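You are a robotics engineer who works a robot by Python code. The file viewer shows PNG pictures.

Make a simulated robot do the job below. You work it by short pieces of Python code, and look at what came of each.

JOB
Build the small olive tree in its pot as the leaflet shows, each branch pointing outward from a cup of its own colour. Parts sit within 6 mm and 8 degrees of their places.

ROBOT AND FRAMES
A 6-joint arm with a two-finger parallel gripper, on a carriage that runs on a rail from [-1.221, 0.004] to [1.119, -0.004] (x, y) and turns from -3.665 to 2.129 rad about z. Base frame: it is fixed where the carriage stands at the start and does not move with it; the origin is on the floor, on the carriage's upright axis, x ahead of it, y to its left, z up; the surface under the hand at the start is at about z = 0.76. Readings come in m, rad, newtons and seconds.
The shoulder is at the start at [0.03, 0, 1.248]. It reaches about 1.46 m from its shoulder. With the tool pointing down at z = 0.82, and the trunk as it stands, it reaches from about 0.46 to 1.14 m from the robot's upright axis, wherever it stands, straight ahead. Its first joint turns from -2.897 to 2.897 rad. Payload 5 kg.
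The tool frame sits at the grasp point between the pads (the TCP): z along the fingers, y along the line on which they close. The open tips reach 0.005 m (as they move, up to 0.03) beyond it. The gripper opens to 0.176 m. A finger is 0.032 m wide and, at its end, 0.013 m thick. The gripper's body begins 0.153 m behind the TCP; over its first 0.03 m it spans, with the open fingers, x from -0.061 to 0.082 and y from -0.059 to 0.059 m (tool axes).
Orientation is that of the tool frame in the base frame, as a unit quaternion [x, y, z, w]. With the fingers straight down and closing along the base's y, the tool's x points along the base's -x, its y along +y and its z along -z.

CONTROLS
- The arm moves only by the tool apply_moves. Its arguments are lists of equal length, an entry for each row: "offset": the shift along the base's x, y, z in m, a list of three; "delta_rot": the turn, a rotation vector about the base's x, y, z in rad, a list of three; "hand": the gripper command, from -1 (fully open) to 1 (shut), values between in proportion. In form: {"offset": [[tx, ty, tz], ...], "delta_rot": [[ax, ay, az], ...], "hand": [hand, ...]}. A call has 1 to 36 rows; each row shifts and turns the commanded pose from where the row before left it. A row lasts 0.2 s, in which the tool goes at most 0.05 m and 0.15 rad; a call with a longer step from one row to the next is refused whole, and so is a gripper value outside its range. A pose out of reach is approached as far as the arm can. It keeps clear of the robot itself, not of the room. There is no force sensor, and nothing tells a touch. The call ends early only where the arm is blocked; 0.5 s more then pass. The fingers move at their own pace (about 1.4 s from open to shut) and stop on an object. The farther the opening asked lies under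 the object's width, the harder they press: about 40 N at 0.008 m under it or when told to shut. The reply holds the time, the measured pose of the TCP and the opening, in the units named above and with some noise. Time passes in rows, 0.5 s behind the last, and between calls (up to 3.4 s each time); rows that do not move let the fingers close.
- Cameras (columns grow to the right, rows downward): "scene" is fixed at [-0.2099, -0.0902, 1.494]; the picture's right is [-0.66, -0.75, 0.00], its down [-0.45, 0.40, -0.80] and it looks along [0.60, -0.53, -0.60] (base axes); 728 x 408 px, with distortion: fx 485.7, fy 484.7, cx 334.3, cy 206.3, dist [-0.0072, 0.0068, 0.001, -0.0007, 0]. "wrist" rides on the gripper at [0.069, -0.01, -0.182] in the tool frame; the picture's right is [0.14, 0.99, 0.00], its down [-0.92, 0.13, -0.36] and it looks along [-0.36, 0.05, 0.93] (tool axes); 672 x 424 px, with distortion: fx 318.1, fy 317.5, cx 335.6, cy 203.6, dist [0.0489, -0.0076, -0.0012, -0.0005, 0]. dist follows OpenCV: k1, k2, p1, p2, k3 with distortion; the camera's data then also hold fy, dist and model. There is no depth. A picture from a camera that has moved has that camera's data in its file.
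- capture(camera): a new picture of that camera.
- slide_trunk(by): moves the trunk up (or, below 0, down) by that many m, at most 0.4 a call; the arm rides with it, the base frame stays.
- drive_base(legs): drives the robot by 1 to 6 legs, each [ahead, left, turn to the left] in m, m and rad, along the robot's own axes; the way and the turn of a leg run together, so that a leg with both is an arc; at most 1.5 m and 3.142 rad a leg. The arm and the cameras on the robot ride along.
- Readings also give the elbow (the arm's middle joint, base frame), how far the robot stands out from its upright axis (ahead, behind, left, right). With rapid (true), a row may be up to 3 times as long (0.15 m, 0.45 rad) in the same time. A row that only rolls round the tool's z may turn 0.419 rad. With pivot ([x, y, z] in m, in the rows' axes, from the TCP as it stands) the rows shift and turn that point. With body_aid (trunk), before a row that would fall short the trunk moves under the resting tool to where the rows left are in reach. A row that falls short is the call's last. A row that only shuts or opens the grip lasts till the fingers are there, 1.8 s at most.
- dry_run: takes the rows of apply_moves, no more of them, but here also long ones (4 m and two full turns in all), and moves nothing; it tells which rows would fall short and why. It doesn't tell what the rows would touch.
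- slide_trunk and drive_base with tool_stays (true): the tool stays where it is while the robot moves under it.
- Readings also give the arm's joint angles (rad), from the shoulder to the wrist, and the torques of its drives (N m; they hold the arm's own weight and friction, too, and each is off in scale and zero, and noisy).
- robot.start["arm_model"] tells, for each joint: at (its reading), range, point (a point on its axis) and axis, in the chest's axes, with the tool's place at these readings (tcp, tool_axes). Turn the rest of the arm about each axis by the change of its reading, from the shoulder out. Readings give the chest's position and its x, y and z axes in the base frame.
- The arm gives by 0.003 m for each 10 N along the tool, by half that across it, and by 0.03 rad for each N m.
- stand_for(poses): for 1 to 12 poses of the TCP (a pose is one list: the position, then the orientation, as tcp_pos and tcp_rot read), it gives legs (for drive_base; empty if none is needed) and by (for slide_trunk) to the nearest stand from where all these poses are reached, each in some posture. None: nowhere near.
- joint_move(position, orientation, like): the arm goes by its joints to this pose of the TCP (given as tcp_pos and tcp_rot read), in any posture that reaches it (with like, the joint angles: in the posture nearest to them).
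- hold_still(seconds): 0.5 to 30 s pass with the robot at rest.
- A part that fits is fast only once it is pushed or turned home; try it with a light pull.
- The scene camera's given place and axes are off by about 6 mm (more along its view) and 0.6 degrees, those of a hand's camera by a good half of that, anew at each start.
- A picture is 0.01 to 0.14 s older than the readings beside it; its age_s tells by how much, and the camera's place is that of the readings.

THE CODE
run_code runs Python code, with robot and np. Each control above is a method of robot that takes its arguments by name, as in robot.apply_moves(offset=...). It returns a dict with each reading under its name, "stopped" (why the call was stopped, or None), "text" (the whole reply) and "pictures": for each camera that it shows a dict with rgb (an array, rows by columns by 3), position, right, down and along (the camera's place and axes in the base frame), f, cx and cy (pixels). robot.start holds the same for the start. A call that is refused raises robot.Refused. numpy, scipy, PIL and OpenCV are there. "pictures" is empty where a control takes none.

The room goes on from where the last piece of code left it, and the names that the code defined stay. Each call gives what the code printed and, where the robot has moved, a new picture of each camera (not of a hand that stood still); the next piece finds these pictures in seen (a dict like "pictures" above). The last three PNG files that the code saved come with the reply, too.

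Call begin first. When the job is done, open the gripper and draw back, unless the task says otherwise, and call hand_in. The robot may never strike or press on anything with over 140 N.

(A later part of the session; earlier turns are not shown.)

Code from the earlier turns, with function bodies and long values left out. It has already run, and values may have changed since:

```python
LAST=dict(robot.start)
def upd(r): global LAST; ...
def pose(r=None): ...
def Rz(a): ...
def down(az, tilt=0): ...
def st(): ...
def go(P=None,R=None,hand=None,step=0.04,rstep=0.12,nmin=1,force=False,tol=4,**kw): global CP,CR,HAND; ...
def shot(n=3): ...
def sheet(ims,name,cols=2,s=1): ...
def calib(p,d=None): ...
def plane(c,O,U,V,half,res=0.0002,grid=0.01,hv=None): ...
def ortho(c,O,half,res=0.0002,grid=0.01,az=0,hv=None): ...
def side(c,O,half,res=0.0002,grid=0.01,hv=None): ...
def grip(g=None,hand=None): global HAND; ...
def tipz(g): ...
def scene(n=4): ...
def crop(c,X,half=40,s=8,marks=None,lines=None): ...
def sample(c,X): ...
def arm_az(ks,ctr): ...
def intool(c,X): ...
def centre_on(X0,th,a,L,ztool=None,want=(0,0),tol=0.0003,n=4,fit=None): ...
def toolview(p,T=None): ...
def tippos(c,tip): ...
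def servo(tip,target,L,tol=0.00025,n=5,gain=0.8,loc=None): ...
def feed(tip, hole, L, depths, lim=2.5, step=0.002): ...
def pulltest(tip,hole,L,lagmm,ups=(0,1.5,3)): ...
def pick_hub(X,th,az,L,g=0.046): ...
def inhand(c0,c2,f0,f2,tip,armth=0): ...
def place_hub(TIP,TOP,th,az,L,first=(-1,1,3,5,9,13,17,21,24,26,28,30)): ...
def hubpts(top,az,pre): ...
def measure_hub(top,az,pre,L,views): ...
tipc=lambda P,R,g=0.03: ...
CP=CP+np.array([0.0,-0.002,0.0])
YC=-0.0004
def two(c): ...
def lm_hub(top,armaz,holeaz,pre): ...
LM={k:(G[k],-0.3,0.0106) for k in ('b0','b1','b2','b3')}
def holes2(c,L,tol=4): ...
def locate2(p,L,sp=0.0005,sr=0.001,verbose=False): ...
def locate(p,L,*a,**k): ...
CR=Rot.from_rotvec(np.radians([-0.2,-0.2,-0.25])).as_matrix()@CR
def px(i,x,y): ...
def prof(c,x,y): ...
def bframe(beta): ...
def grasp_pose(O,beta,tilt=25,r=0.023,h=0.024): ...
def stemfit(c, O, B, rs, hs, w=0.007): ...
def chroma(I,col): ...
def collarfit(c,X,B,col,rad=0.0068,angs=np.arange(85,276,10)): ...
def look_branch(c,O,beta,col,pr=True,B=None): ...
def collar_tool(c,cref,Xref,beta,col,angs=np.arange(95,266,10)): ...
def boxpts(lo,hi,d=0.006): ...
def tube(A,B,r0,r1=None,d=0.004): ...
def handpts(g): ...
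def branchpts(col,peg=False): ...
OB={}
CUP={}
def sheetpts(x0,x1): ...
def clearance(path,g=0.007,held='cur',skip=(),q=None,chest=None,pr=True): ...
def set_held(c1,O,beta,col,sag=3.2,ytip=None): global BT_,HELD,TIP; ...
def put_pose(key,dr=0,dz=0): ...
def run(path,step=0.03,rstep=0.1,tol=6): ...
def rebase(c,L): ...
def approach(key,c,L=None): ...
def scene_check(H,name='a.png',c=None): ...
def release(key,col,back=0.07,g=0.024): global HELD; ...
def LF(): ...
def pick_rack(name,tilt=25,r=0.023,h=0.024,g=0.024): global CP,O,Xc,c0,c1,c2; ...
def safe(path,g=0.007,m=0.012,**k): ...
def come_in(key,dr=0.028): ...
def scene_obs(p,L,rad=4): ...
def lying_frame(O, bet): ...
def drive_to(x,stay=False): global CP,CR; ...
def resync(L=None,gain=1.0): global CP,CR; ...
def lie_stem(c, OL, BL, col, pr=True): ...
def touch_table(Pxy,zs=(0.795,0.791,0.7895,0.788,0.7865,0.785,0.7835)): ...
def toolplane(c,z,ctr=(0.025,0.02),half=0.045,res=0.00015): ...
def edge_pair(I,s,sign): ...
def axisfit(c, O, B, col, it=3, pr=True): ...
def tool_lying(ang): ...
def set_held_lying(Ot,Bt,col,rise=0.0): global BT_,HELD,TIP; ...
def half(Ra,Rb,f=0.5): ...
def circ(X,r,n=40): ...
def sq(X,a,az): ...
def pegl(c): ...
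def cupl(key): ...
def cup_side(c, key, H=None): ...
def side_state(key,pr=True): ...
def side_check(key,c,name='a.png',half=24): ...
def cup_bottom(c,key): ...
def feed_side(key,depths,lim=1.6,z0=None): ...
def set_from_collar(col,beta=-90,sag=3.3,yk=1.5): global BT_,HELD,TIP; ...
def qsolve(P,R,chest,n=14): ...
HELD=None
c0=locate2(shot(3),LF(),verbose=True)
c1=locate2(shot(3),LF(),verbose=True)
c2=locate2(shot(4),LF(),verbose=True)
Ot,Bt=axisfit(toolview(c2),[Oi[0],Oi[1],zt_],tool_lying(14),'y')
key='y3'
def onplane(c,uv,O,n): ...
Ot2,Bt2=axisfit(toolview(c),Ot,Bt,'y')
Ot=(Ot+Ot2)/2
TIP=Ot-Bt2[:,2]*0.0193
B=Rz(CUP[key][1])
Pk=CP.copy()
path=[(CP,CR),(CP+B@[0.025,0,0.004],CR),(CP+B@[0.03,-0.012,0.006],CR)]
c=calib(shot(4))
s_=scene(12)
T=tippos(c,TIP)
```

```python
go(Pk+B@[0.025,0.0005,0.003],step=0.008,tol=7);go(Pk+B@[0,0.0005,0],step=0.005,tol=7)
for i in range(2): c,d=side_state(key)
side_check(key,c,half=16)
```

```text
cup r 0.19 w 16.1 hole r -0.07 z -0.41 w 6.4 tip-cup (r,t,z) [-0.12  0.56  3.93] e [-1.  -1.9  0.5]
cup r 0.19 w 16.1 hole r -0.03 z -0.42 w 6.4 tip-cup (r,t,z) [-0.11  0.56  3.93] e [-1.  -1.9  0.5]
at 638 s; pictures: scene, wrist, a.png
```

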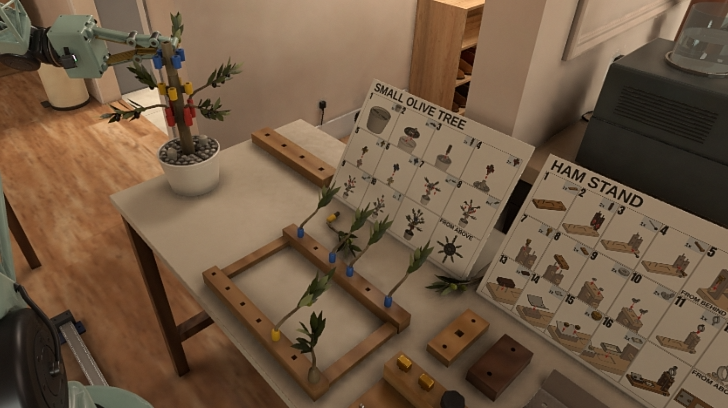

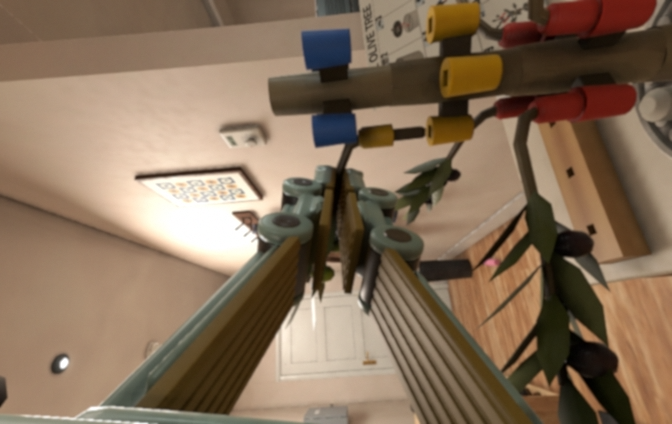

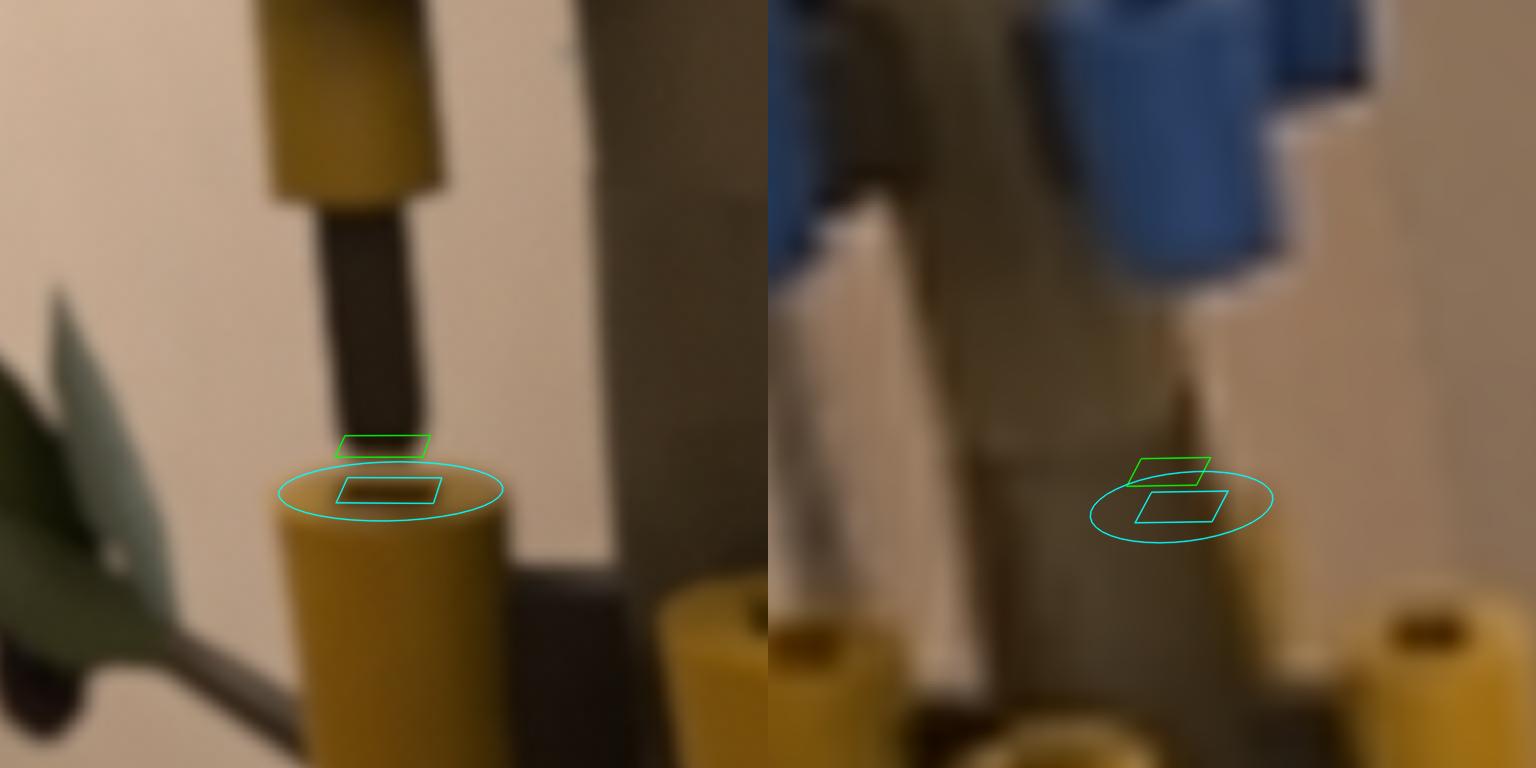

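```python
go(CP+B@[0.0001,-0.0007,-0.001],step=0.002,tol=7)
c,ref,z=feed_side(key,(-1,1,2.5,4.5));side_check(key,c,half=16)
```

```text
start tip z 1.47
ask -1.0 z 0.6 lag -0.4 r 0.18 t -0.5 cup r -0.3 tq [ -2.57 -70.99 -21.42  -2.22   2.94  -0.3 ] 0.007
ask 1.0 z -0.5 lag 0.5 r 0.20 t -0.4 cup r 0.8 tq [ -2.11 -68.96 -21.29  -2.15   2.9   -0.38] 0.007
ask 2.5 z -1.9 lag 0.6 r 0.25 t -0.9 cup r 0.1 tq [ -1.93 -73.07 -21.04  -1.98   2.67  -0.19] 0.007
ask 4.5 z -3.6 lag 0.9 r 0.16 t 0.3 cup r 0.1 tq [ -1.87 -69.41 -22.96  -2.13   2.86  -0.18] 0.007
at 641 s; pictures: scene, wrist, a.png
```

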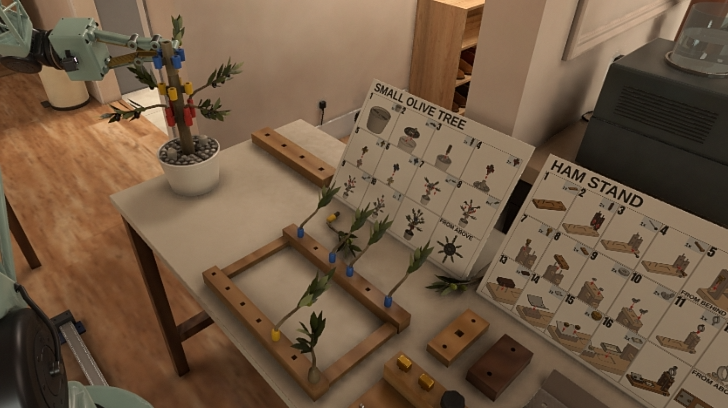

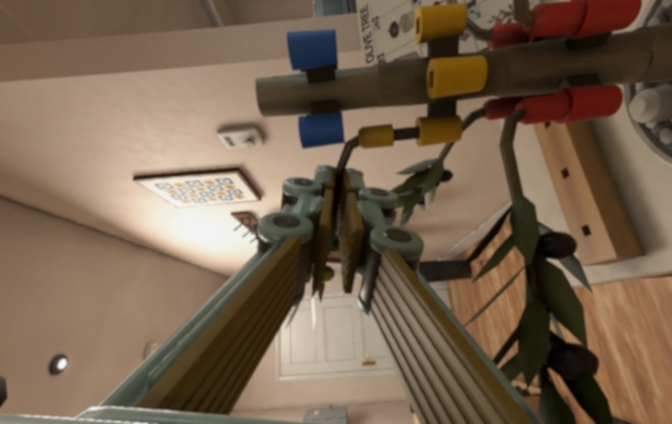

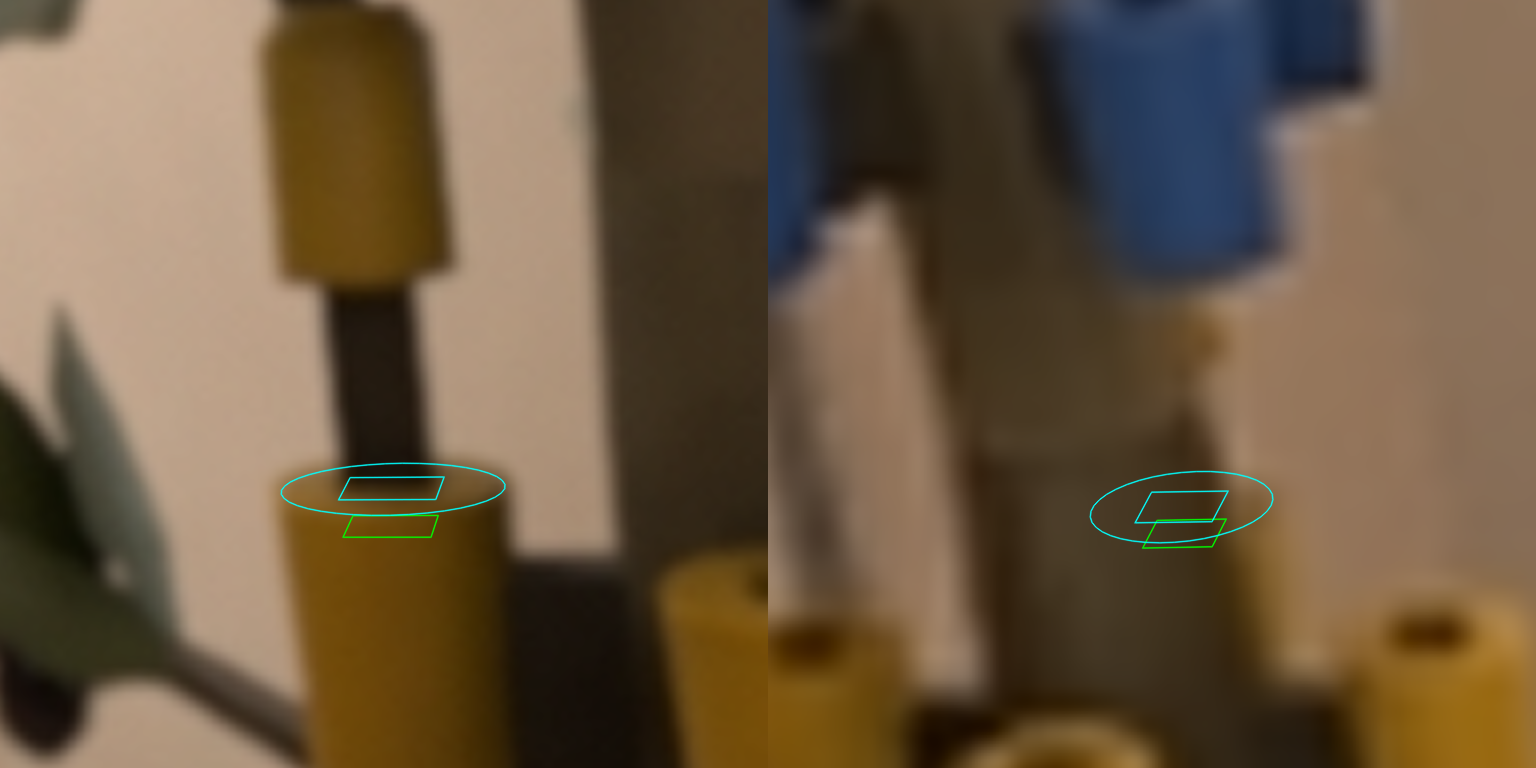

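```python
c,ref,z=feed_side(key,(7,10,13,16,18,19.3),z0=ref,lim=1.8);side_check(key,c,half=24)
```

```text
start tip z -3.65
ask 7.0 z -7.5 lag -0.5 r 0.25 t -0.1 cup r -0.1 tq [ -0.34 -69.6  -22.2   -1.67   2.76  -0.31] 0.007
ask 10.0 z -9.6 lag 0.4 r 0.27 t -0.6 cup r 0.2 tq [ -2.74 -70.68 -23.2   -2.25   2.64  -0.29] 0.007
ask 13.0 z -12.9 lag 0.1 r 0.25 t 0.1 cup r 0.1 tq [ -3.24 -70.21 -22.51  -1.94   2.7   -0.35] 0.007
ask 16.0 z -16.3 lag -0.3 r 0.27 t -0.4 cup r 0.8 tq [ -1.75 -71.13 -22.19  -2.02   2.58  -0.13] 0.007
ask 18.0 z -17.9 lag 0.1 r 0.26 t -0.3 cup r -0.2 tq [ -0.58 -68.93 -21.09  -2.01   2.57   0.09] 0.007
ask 19.3 z -19.3 lag -0.0 r 0.22 t 0.0 cup r 0.4 tq [ -0.34 -69.7  -22.45  -1.95   2.59  -0.28] 0.007
at 645 s; pictures: scene, wrist, a.png
```

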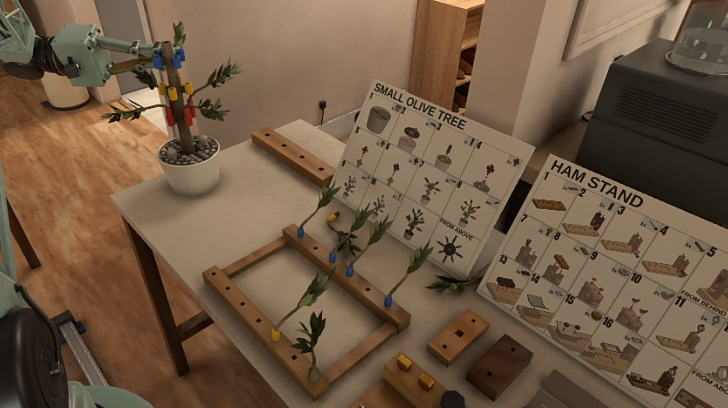

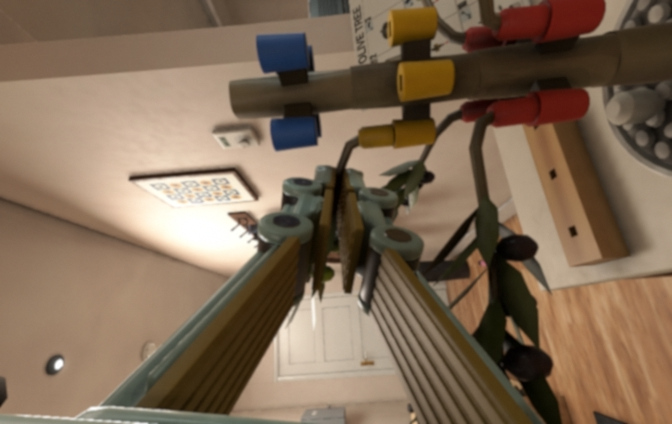

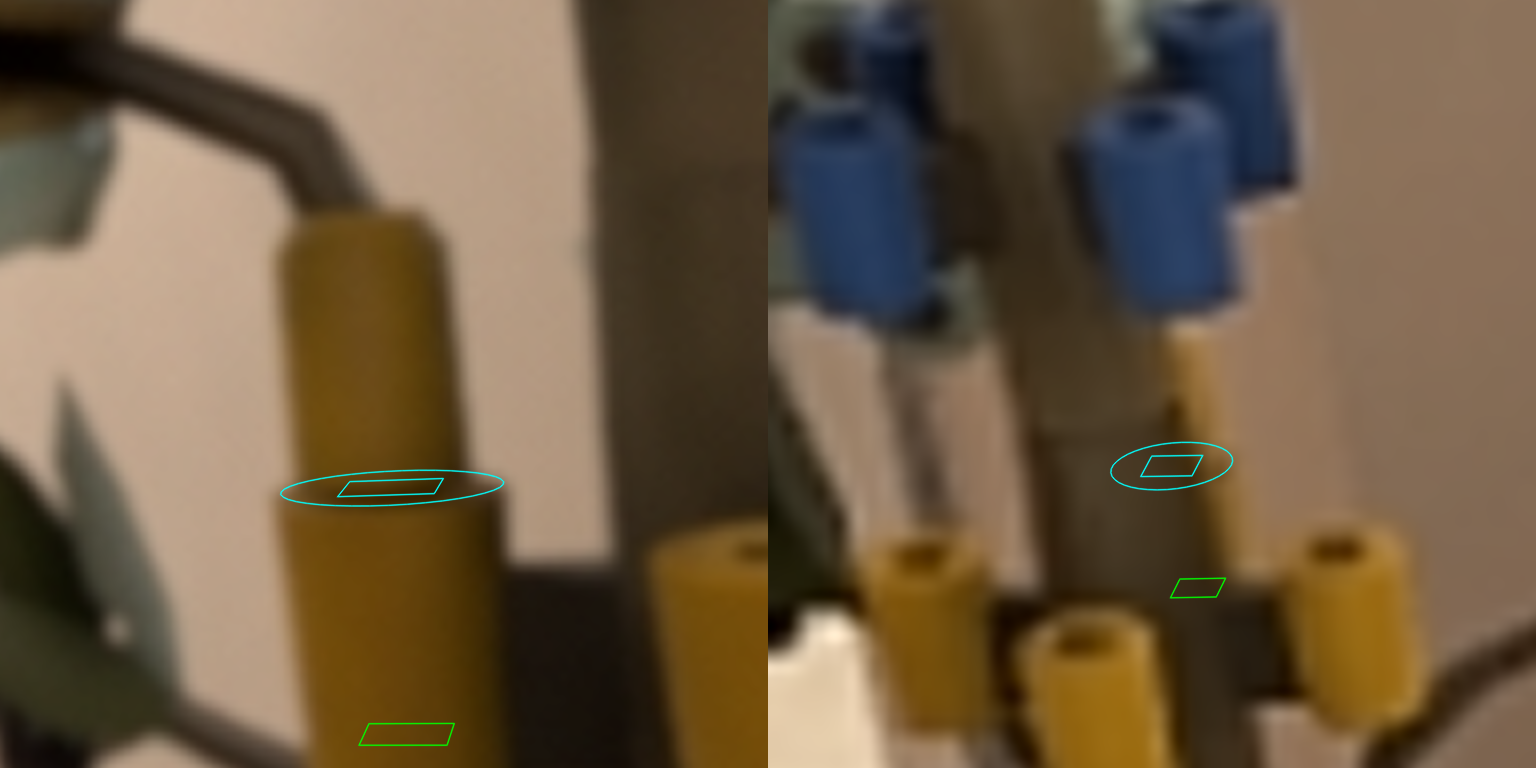

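```python
def release_side(key,col,g=0.016):
    global HELD
    grip(g);HELD=None
    go(CP-CR[:,2]*0.018,step=0.005,tol=7);go(CP-CR[:,2]*0.02+[0,0,0.012],step=0.008,tol=7);go(CP-CR[:,2]*0.03+[0,0,0.03],step=0.02,tol=7)
    X,be=CUP[key];OB['br_'+key]=X+branchpts(col)@Rz(be).T;LM.pop(key,None)
release_side(key,'y');st();c=calib(shot(3))
sheet([plane(c,CUP[key][0]+B@[0.05,0,0.02],B[:,0],[0,0,1],0.11,0.0003,0.01)],'a.png',1,1)
```

```text
tcp [ 0.9083 -0.4893  1.1156] err mm [-0.7 -0.2 -0.2] deg [-0.    0.08  0.33] gap 0.0161 q [0.258, 0.958, 0.0, 1.321, -1.244, 1.93, 1.0] t 649.1
at 649 s; pictures: scene, wrist, a.png
```

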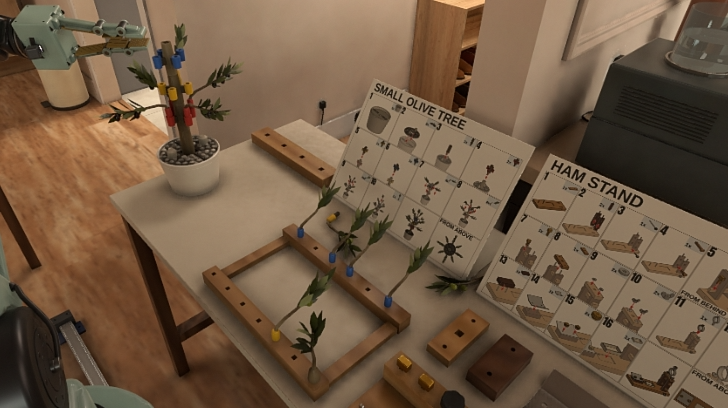

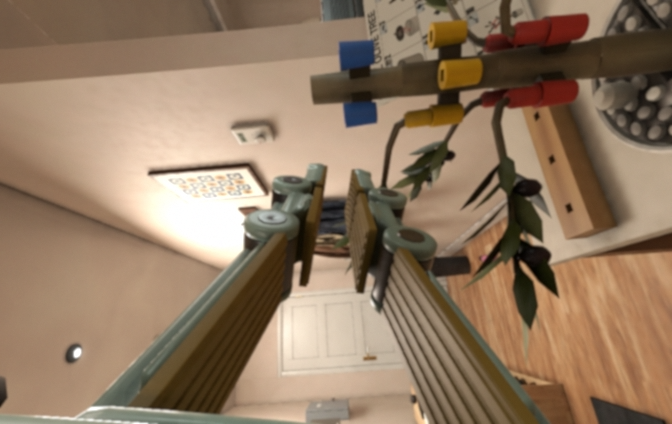

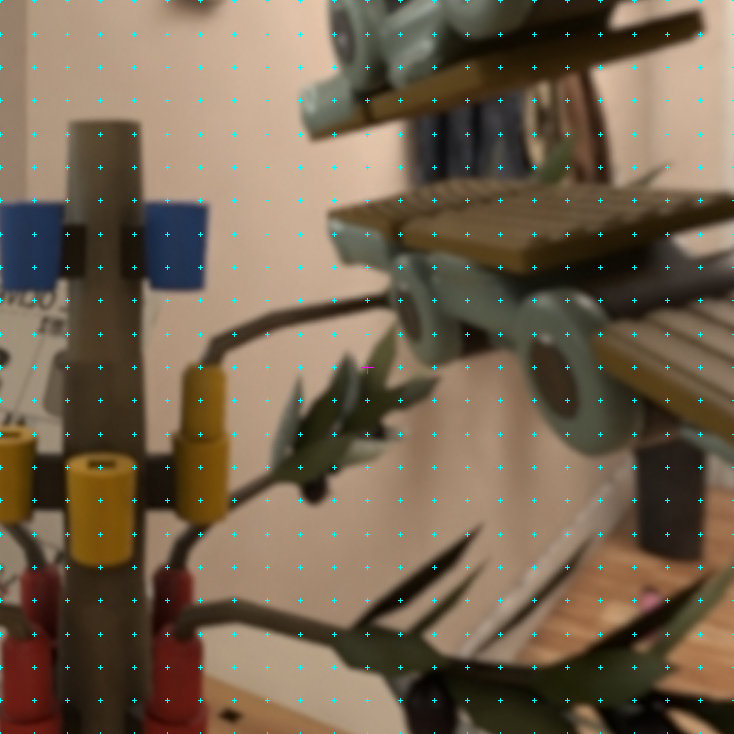

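```python
Ra=down(120,0)
path=[(CP,CR),(CP+[0,0.01,0.07],CR),(np.array([0.84,-0.38,1.24]),half(Ra,CR)),(np.array([0.66,-0.36,1.22]),Ra),(np.array([0.5,-0.45,1.12]),down(100,0)),(np.array([0.44,-0.66,1.0]),down(90,0))]
safe(path,0.016);run(path,step=0.04);grip(0.07);c=resync();st()
sheet([ortho(c,[0.40,-0.66,0.767],0.11,0.00025)],'a.png',1,1)
```

```text
clear: {} min|q6| 0.83 q end [1.25 0.44 0.   1.87 0.   0.83 0.32]
locate2 ['b2', 'b3', 'k2', 'k3'] res 0.07 [ 0.3  -0.05 -0.73] [-0.   -0.02 -0.1 ]
resync [-1.7 -0.6 -0.4] [-0.41 -0.04  0.19]
tcp [ 0.438  -0.6607  1.0007] err mm [-0.3 -0.1  1.1] deg [0.01 0.12 0.14] gap 0.0694 q [1.25, 0.438, 0.0, 1.878, -0.002, 0.819, 0.316] t 658.5
at 659 s; pictures: scene, wrist, a.png
```

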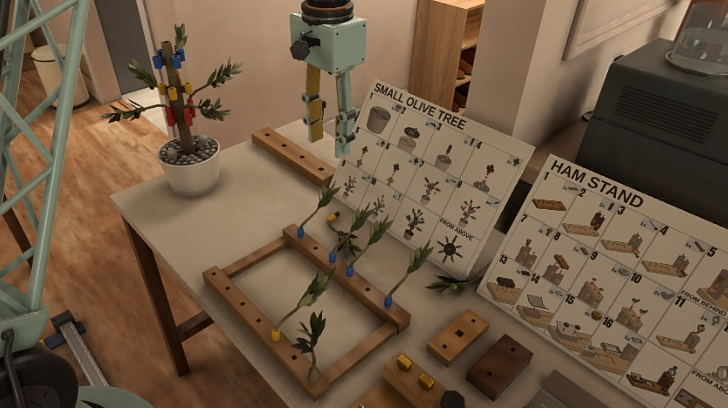

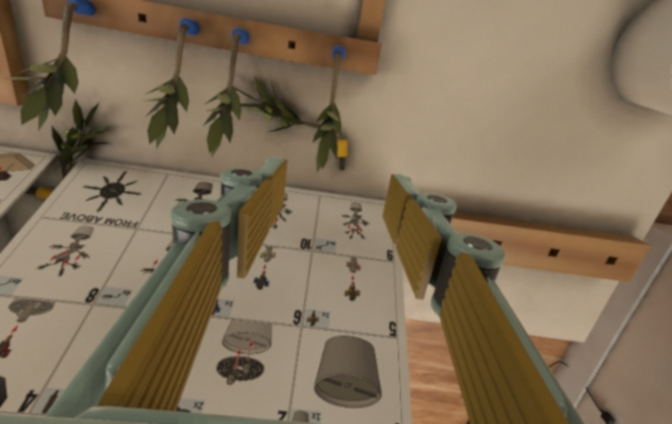

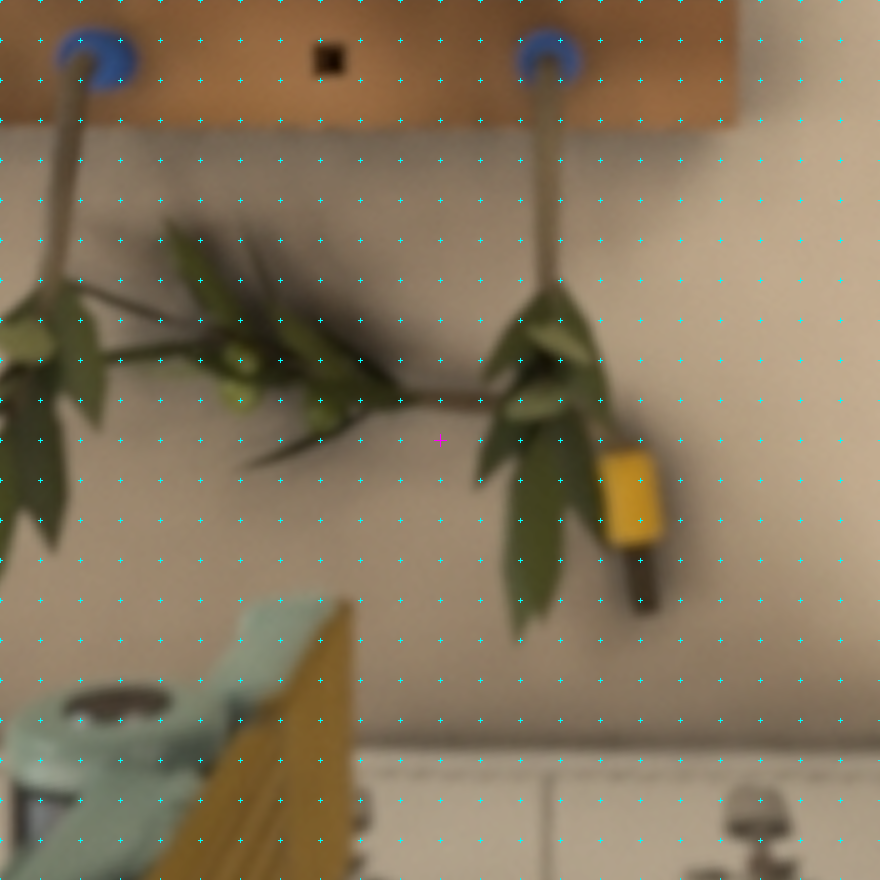

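```python
cA=c
OL=np.array([0.449,-0.686,0.767]);BL=lying_frame(OL,186.5);OB['lieY2']=OL+branchpts('y',True)@BL.T
R=down(96.5,5);Tc=OL-BL[:,2]*0.0205;Tc[2]=0.7632;Pg=Tc-R[:,2]*tipz(0.016)
grip(0.016)
path=[(CP,CR),(Pg-R[:,2]*0.15,R),(Pg,R)];clearance(path,0.016,skip=('lieY2',))
go(*path[1],step=0.02,tol=6);c=locate2(shot(3),LF(),verbose=True);s_=scene(8)
sheet([ortho(c,[0.44,-0.68,0.767],0.06,0.0002),plane(s_,[0.4273,-0.65,0.85],[0,-1,0],[0,0,1],0.06,0.0002,0.01)],'a.png',2,1)
```

```text
clear: {'hand-rack_uA': (13, [0.452, -0.712, 0.832]), 'hand-leaflet': (12, [0.452, -0.709, 0.791]), 'hand-table': (2, [0.452, -0.709, 0.791])} min|q6| 0.67 q end [1.26 0.76 0.   1.81 0.03 0.67 0.17]
locate2 ['b0', 'b1', 'b2', 'b3'] res 0.06 [-0.02 -0.13 -0.07] [-0.   -0.01 -0.09]
at 661 s; pictures: scene, wrist, a.png
```

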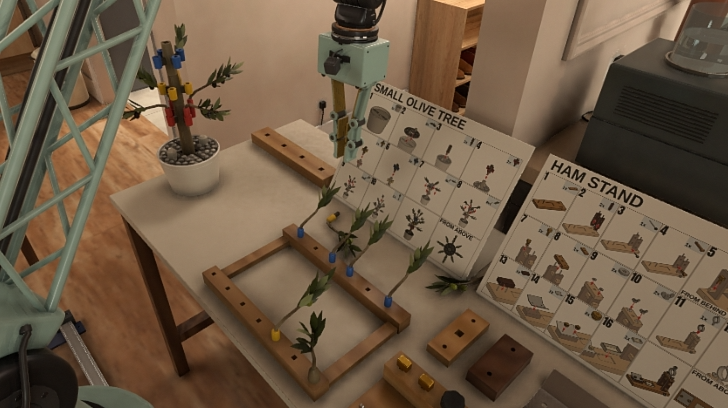

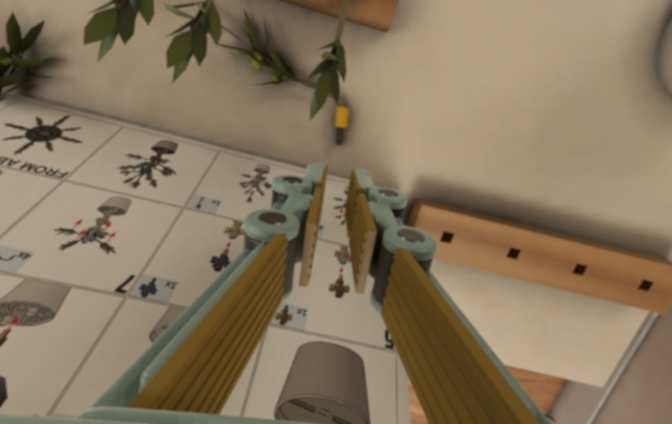

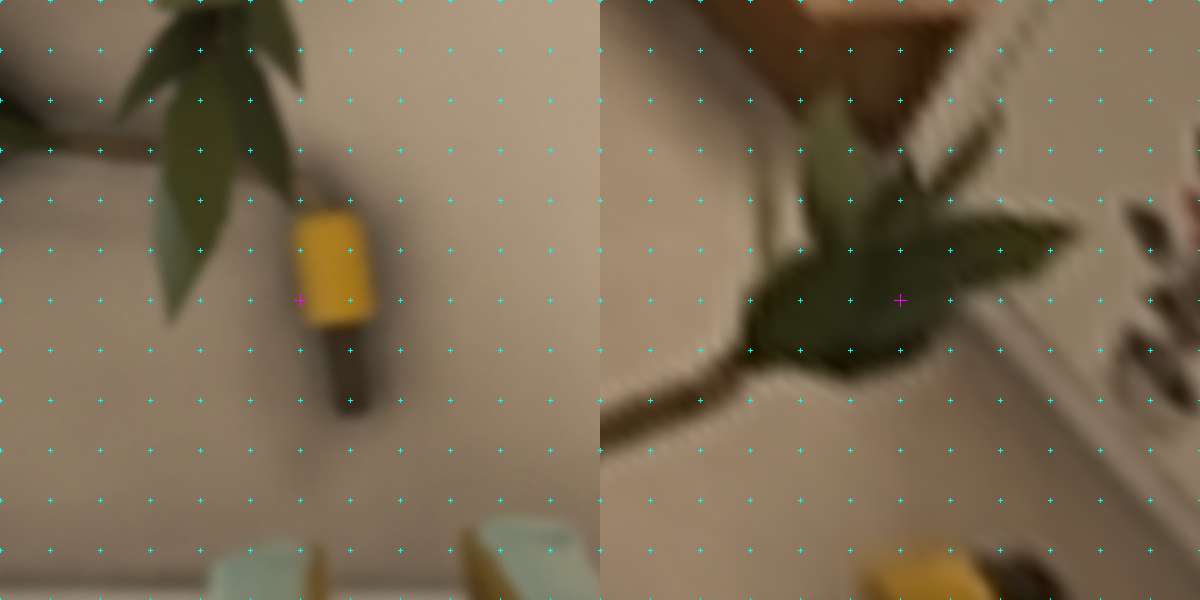

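```python
OL=np.array([0.4485,-0.685,0.767]);BL=lying_frame(OL,186.2)
R=down(96.2,5);Tc=OL-BL[:,2]*0.0185;Tc[2]=0.7632;Pg=Tc-R[:,2]*tipz(0.016)-R[:,1]*YC
go(Pg-R[:,2]*0.03,R,step=0.015,tol=6);c=locate2(shot(3),LF(),verbose=True);off=c['T'][0]-CP;print(off*1000)
O2,B2=axisfit(c,OL,BL,'y');pm=O2-B2[:,2]*0.01;print(intool(c,pm)*1000)
go(Pg-R[:,2]*0.008-off+R[:,1]*((pm-(OL-BL[:,2]*0.01))@R[:,1]),R,step=0.006,tol=6);c=locate2(shot(3),LF(),verbose=True);print((c['T'][0]-Pg)*1000,intool(c,pm)*1000)
sheet([crop(c,OL,70,5)],'a.png',1,1)
```

```text
locate2: none
[0.0521 0.3851 0.9589]
axis res [ 0.05 -0.    0.01 -0.05  0.06 -0.17  0.02  0.    0.08] w [14.1 14.4 14.4 14.2 14.5  8.   7.6  7.9  7.7] O [ 448.92 -685.51  767.  ] up [-0.1458  0.9893  0.    ]
[ 7.8454  0.4543 56.0037]
locate2: none
[ 0.5428 -0.2201  8.5011] [ 7.8588 -0.0482 33.567 ]
at 665 s; pictures: scene, wrist, a.png
```

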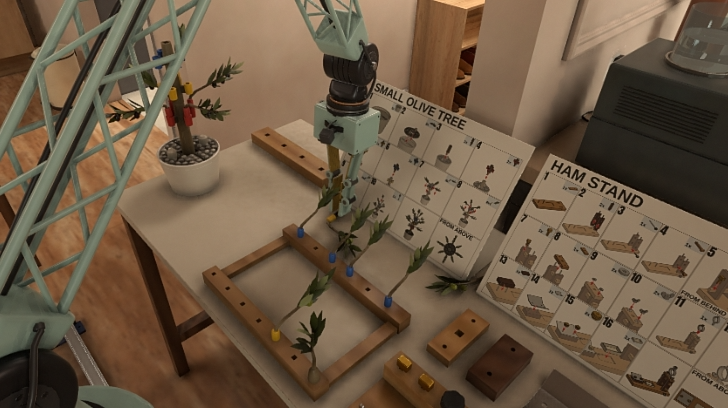

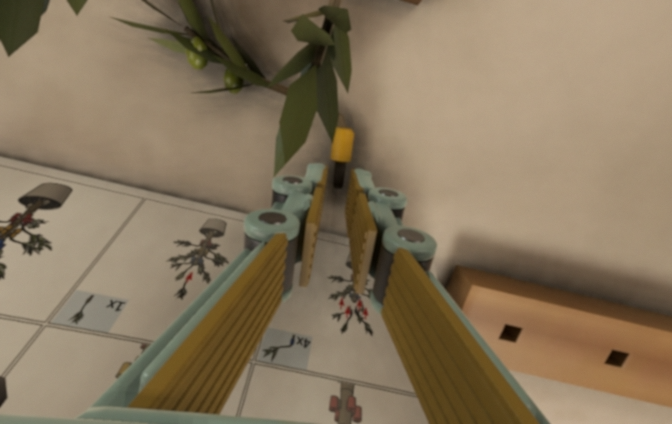

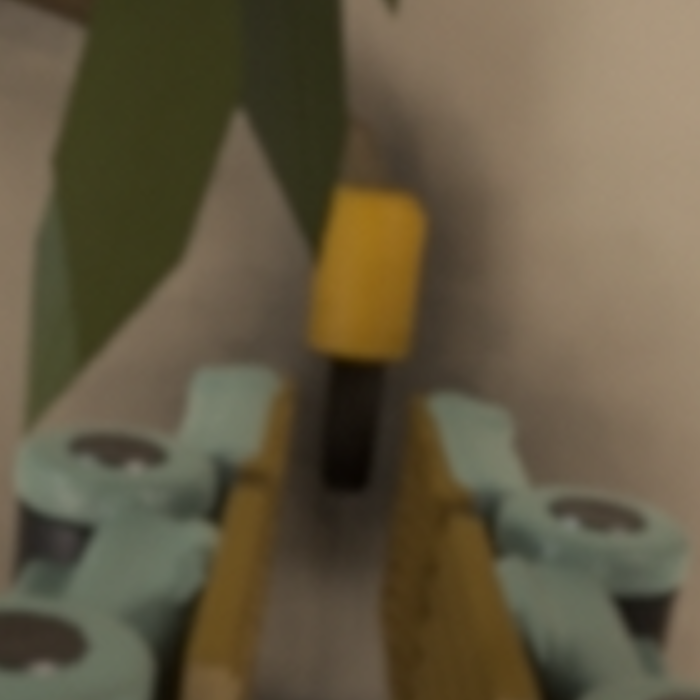

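```python
go(CP+R[:,2]*0.009,step=0.003,tol=6);c=calib(shot(2));print((c['T'][0]-Pg)*1000);im0=crop(c,OL,70,4)
grip(0.011);grip(0.002);upd(robot.hold_still(seconds=0.5));print(LAST['finger_gap']);z_g=pose()[0][2]
go(CP+[0,0,0.008],step=0.003,tol=6);c=calib(shot(2));st()
sheet([im0,crop(c,OL,70,4)],'a.png',2,1)
```

```text
[ 0.6834  0.2398 -0.9988]
0.0074
tcp [ 0.4523 -0.7054  0.7993] err mm [0.5 0.6 2. ] deg [-0.06  0.13  0.05] gap 0.0074 q [1.258, 0.744, 0.0, 1.813, 0.023, 0.668, 0.183] t 668.3
at 668 s; pictures: scene, wrist, a.png
```

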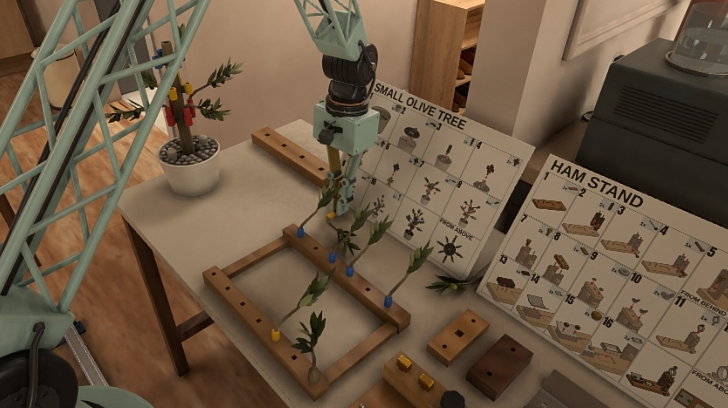

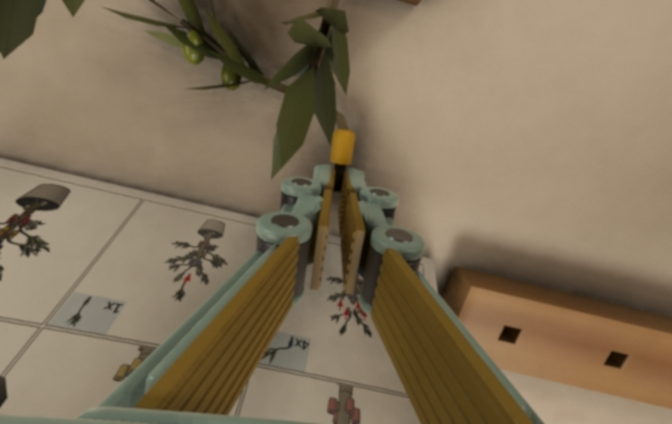

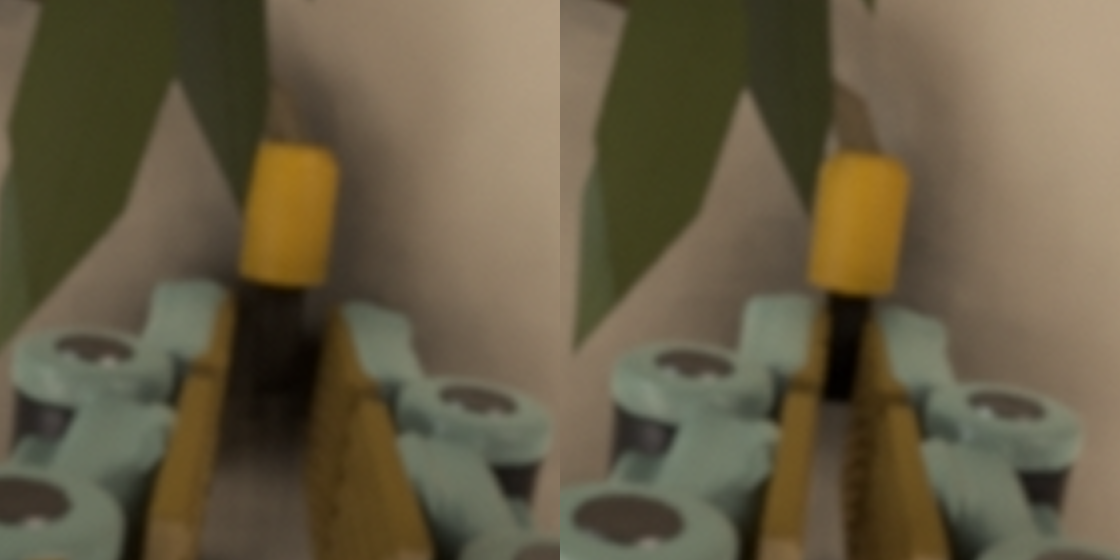

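```python
HELD=(OB.pop('lieY2')+[0,0,0.008]-CP)@CR
path=[(CP,CR),(CP+[0.05,0.001,0.002],CR),(CP+[0.15,0.008,0.002],CR)]
clearance(path,0.007);run(path,step=0.012)
c=locate2(shot(2),LF(),verbose=True)
go(CP-[0,0,0.007],step=0.003,tol=6);print(pose()[0][2],z_g)
if pose()[0][2]-z_g>0.001: go(CP-[0,0,pose()[0][2]-z_g-0.0005],step=0.002,tol=6)
grip(0.016);HELD=None;go(CP+[0,0,0.05],step=0.008,tol=6);cA=locate2(shot(3),LF(),verbose=True)
sheet([ortho(cA,[0.55,-0.66,0.767],0.1,0.00025)],'a.png',1,1)
```

```text
clear: {'hand-table': (9, [0.464, -0.706, 0.798]), 'hand-leaflet': (18, [0.464, -0.706, 0.798]), 'hand-rack_uA': (11, [0.464, -0.706, 0.798]), 'held-table': (-14, [0.464, -0.706, 0.798]), 'held-leaflet': (35, [0.464, -0.706, 0.798]), 'held-rack': (11, [0.588, -0.699, 0.799]), 'held-rack_uB': (33, [0.464, -0.706, 0.798]), 'held-rack_uA': (25, [0.545, -0.702, 0.799]), 'hand-bar': (27, [0.573, -0.7, 0.799])} min|q6| 0.68 q end [1.08 0.8  0.   1.68 0.05 0.75 0.34]
locate2: none
0.7933 0.7913
locate2: none
at 676 s; pictures: scene, wrist, a.png
```

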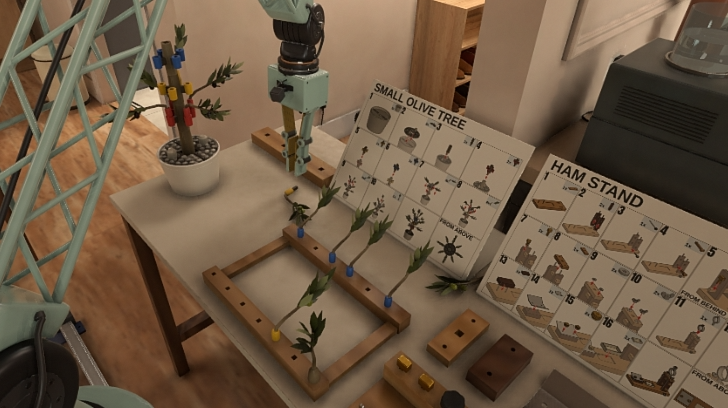

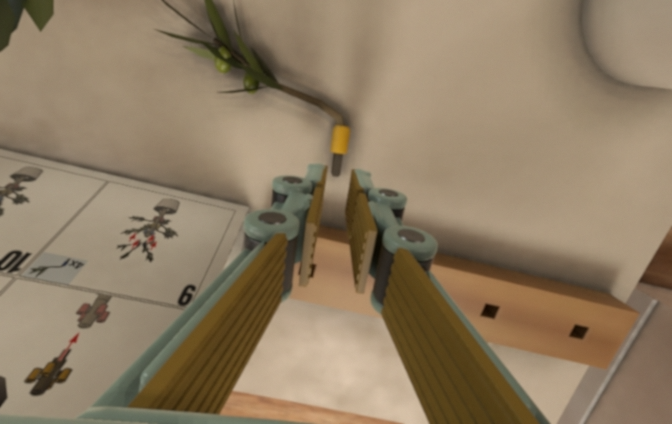

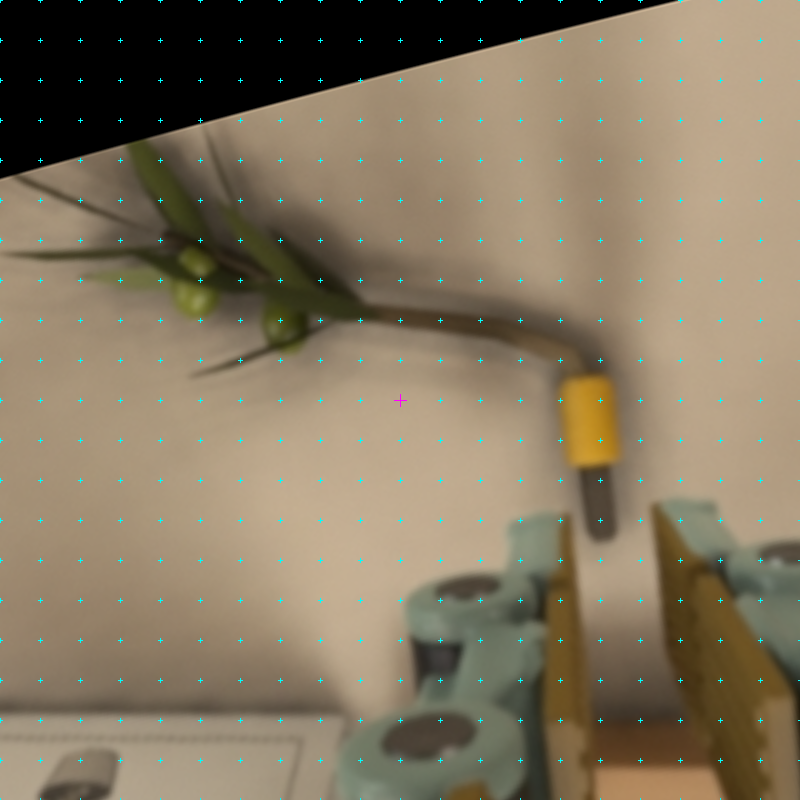

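```python
OL,BL=axisfit(cA,np.array([0.5985,-0.676,0.767]),lying_frame(None,186),'y');bet=np.degrees(np.arctan2(BL[1,0],BL[0,0]));print(bet)
OB['lieY2']=OL+branchpts('y',True)@BL.T
mid=OL+BL@[0.034,0,0.0405];Rg=down(bet-13.5+180,0)
path=[(CP,CR),(np.array([0.585,-0.67,0.87]),half(CR,Rg)),(np.array([mid[0],mid[1],0.84]),Rg)]
safe(path,0.016,skip=('lieY2',));run(path,step=0.02);st()
c=locate2(shot(3),LF(),verbose=True);mid,az=lie_stem(c,OL,BL,'y');s_=scene(10)
sheet([ortho(s_,[0.55,-0.66,0.767],0.1,0.0003),ortho(c,[0.55,-0.66,0.767],0.1,0.0003)],'a.png',2,1)
```

```text
axis res [ 0.02  0.06  0.02 -0.04 -0.03 -0.01  0.04 -0.06 -0.01] w [13.3 13.3 13.4 13.5 13.7  7.9  8.   8.   7.7] O [ 598.5  -675.89  767.  ] up [-0.1164  0.9932  0.    ]
-173.31334452775687
clear: {'hand-br_r2': (19, [0.575, -0.657, 0.858])} min|q6| 0.58 q end [1.08 0.65 0.   1.91 0.   0.58 2.18]
tcp [ 0.5584 -0.6384  0.8409] err mm [-1.6  1.2  0.9] deg [ 0.12  0.11 -0.07] gap 0.016 q [1.08, 0.648, 0.0, 1.913, 0.002, 0.586, 2.178] t 680.5
locate2 ['k0', 'k1', 'k3', 'k4'] res 0.11 [ 0.57  0.64 -0.4 ] [ 0.1  -0.05  0.06]
stem [-1.2 -1.3 -1.1 -1.  -0.8] [5.6 5.5 5.1 4.8 4.8] mid [ 0.5615 -0.6407  0.767 ] az 173.3 in tool [ 2.7  2.3 72.7]
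at 680 s; pictures: scene, wrist, a.png
```

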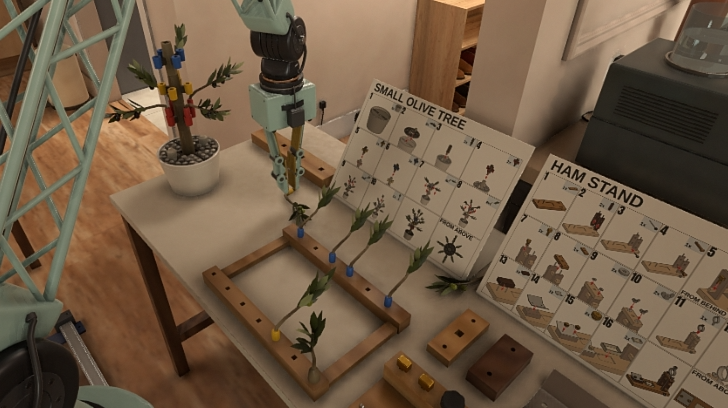

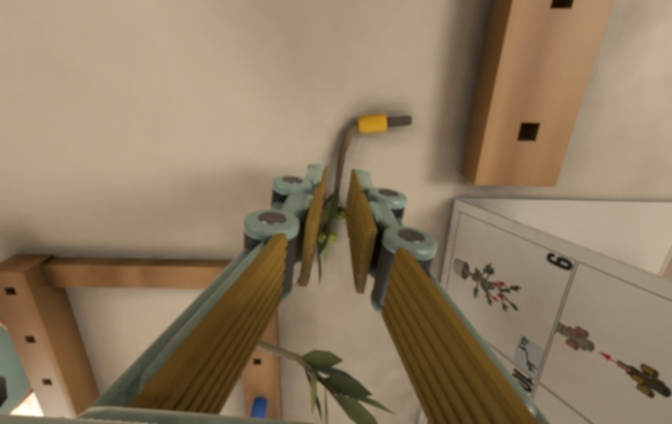

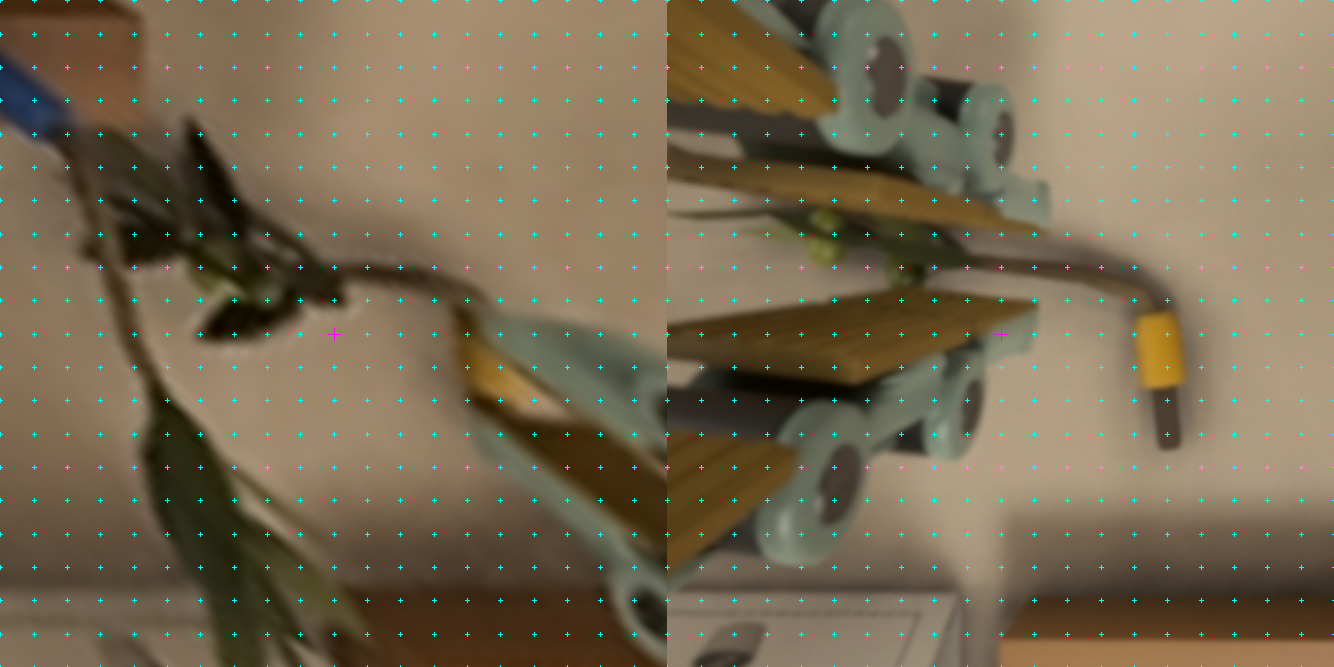

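```python
def pick_lying(col,mid,az):
    global c0,c1,c2,Ot,Bt,TIP,CP
    R=down(az+180,0);P=np.array([mid[0],mid[1],0.812])-R[:,1]*YC
    c=locate2(shot(2),LF());off=c['T'][0]-CP
    go(P-off*0.7,R,step=0.012,tol=6);c=locate2(shot(3),LF(),verbose=True);mid,az=lie_stem(c,OL,BL,col)
    R=down(az+180,0);dy=intool(c,mid)[1]-YC
    P=CP+CR[:,1]*dy*0.7;P[2]-=c['T'][0][2]-0.7935;go(P,R,step=0.006,tol=6)
    c=locate2(shot(2),LF(),verbose=True);print(c['T'][0],pose()[0],intool(c,mid)*1000);dy=intool(c,mid)[1]-YC;assert abs(dy)<0.002
    go(CP-[0,0,c['T'][0][2]-0.7887]+CR[:,1]*dy*0.5,step=0.002,tol=6);c0=locate2(shot(3),LF(),verbose=True);print(c0['T'][0],pose()[0],intool(c0,mid)*1000)
    grip(0.011);grip(hand=1.0);upd(robot.hold_still(seconds=0.5));print(LAST['finger_gap']);assert 0.004<LAST['finger_gap']<0.009
    c1=locate2(shot(3),LF(),verbose=True);zt_=(c1['T'][0][2]+c0['T'][0][2])/2-0.767
    go(CP+[0,0,0.012],step=0.003,tol=6);c2=locate2(shot(4),LF(),verbose=True);print(LAST['finger_gap'],zt_)
    Oi=intool(c1,OL);print('O in tool',Oi*1000)
    Ot,Bt=axisfit(toolview(c2),[Oi[0],Oi[1],zt_],tool_lying(13.5),col)
    set_held_lying(Ot,Bt,col,3.0);TIP=Ot-Bt[:,2]*0.0193
    sheet([crop(c_,c_['T'][0]+c_['T'][1]@[0.025,0.015,zt_],60,4) for c_ in (c0,c1,c2)],'a.png',3,1)
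pick_lying('y',mid,az);OB.pop('lieY2');
```

```text
locate2 ['k0', 'k3'] res 0.11 [ 0.24 -0.16 -1.45] [ 0.03 -0.03  0.09]
stem [-1.3 -1.2 -1.1 -1.  -0.9] [5.3 4.9 4.6 4.4 4.2] mid [ 0.5615 -0.6407  0.767 ] az 173.1 in tool [ 0.4 -0.7 44.6]
locate2: none
[ 0.5616 -0.6421  0.7948] [ 0.562  -0.6415  0.7948] [-0.1988 -1.217  27.8548]
locate2: none
[ 0.5612 -0.641   0.7871] [ 0.5616 -0.6402  0.7879] [ 0.3309 -0.1507 20.145 ]
0.007
locate2: none
locate2: none
0.007 0.020194639648847157
O in tool [41.2232 30.5166 19.9436]
axis res [ 0.1   0.02  0.02 -0.01 -0.07 -0.   -0.02 -0.04 -0.01] w [13.5 13.4 13.1 13.1 13.   7.4  7.5  7.6  7.6] O [42.1  29.4  20.19] up [-0.232  -0.9727  0.    ]
at 687 s; pictures: scene, wrist, a.png
```

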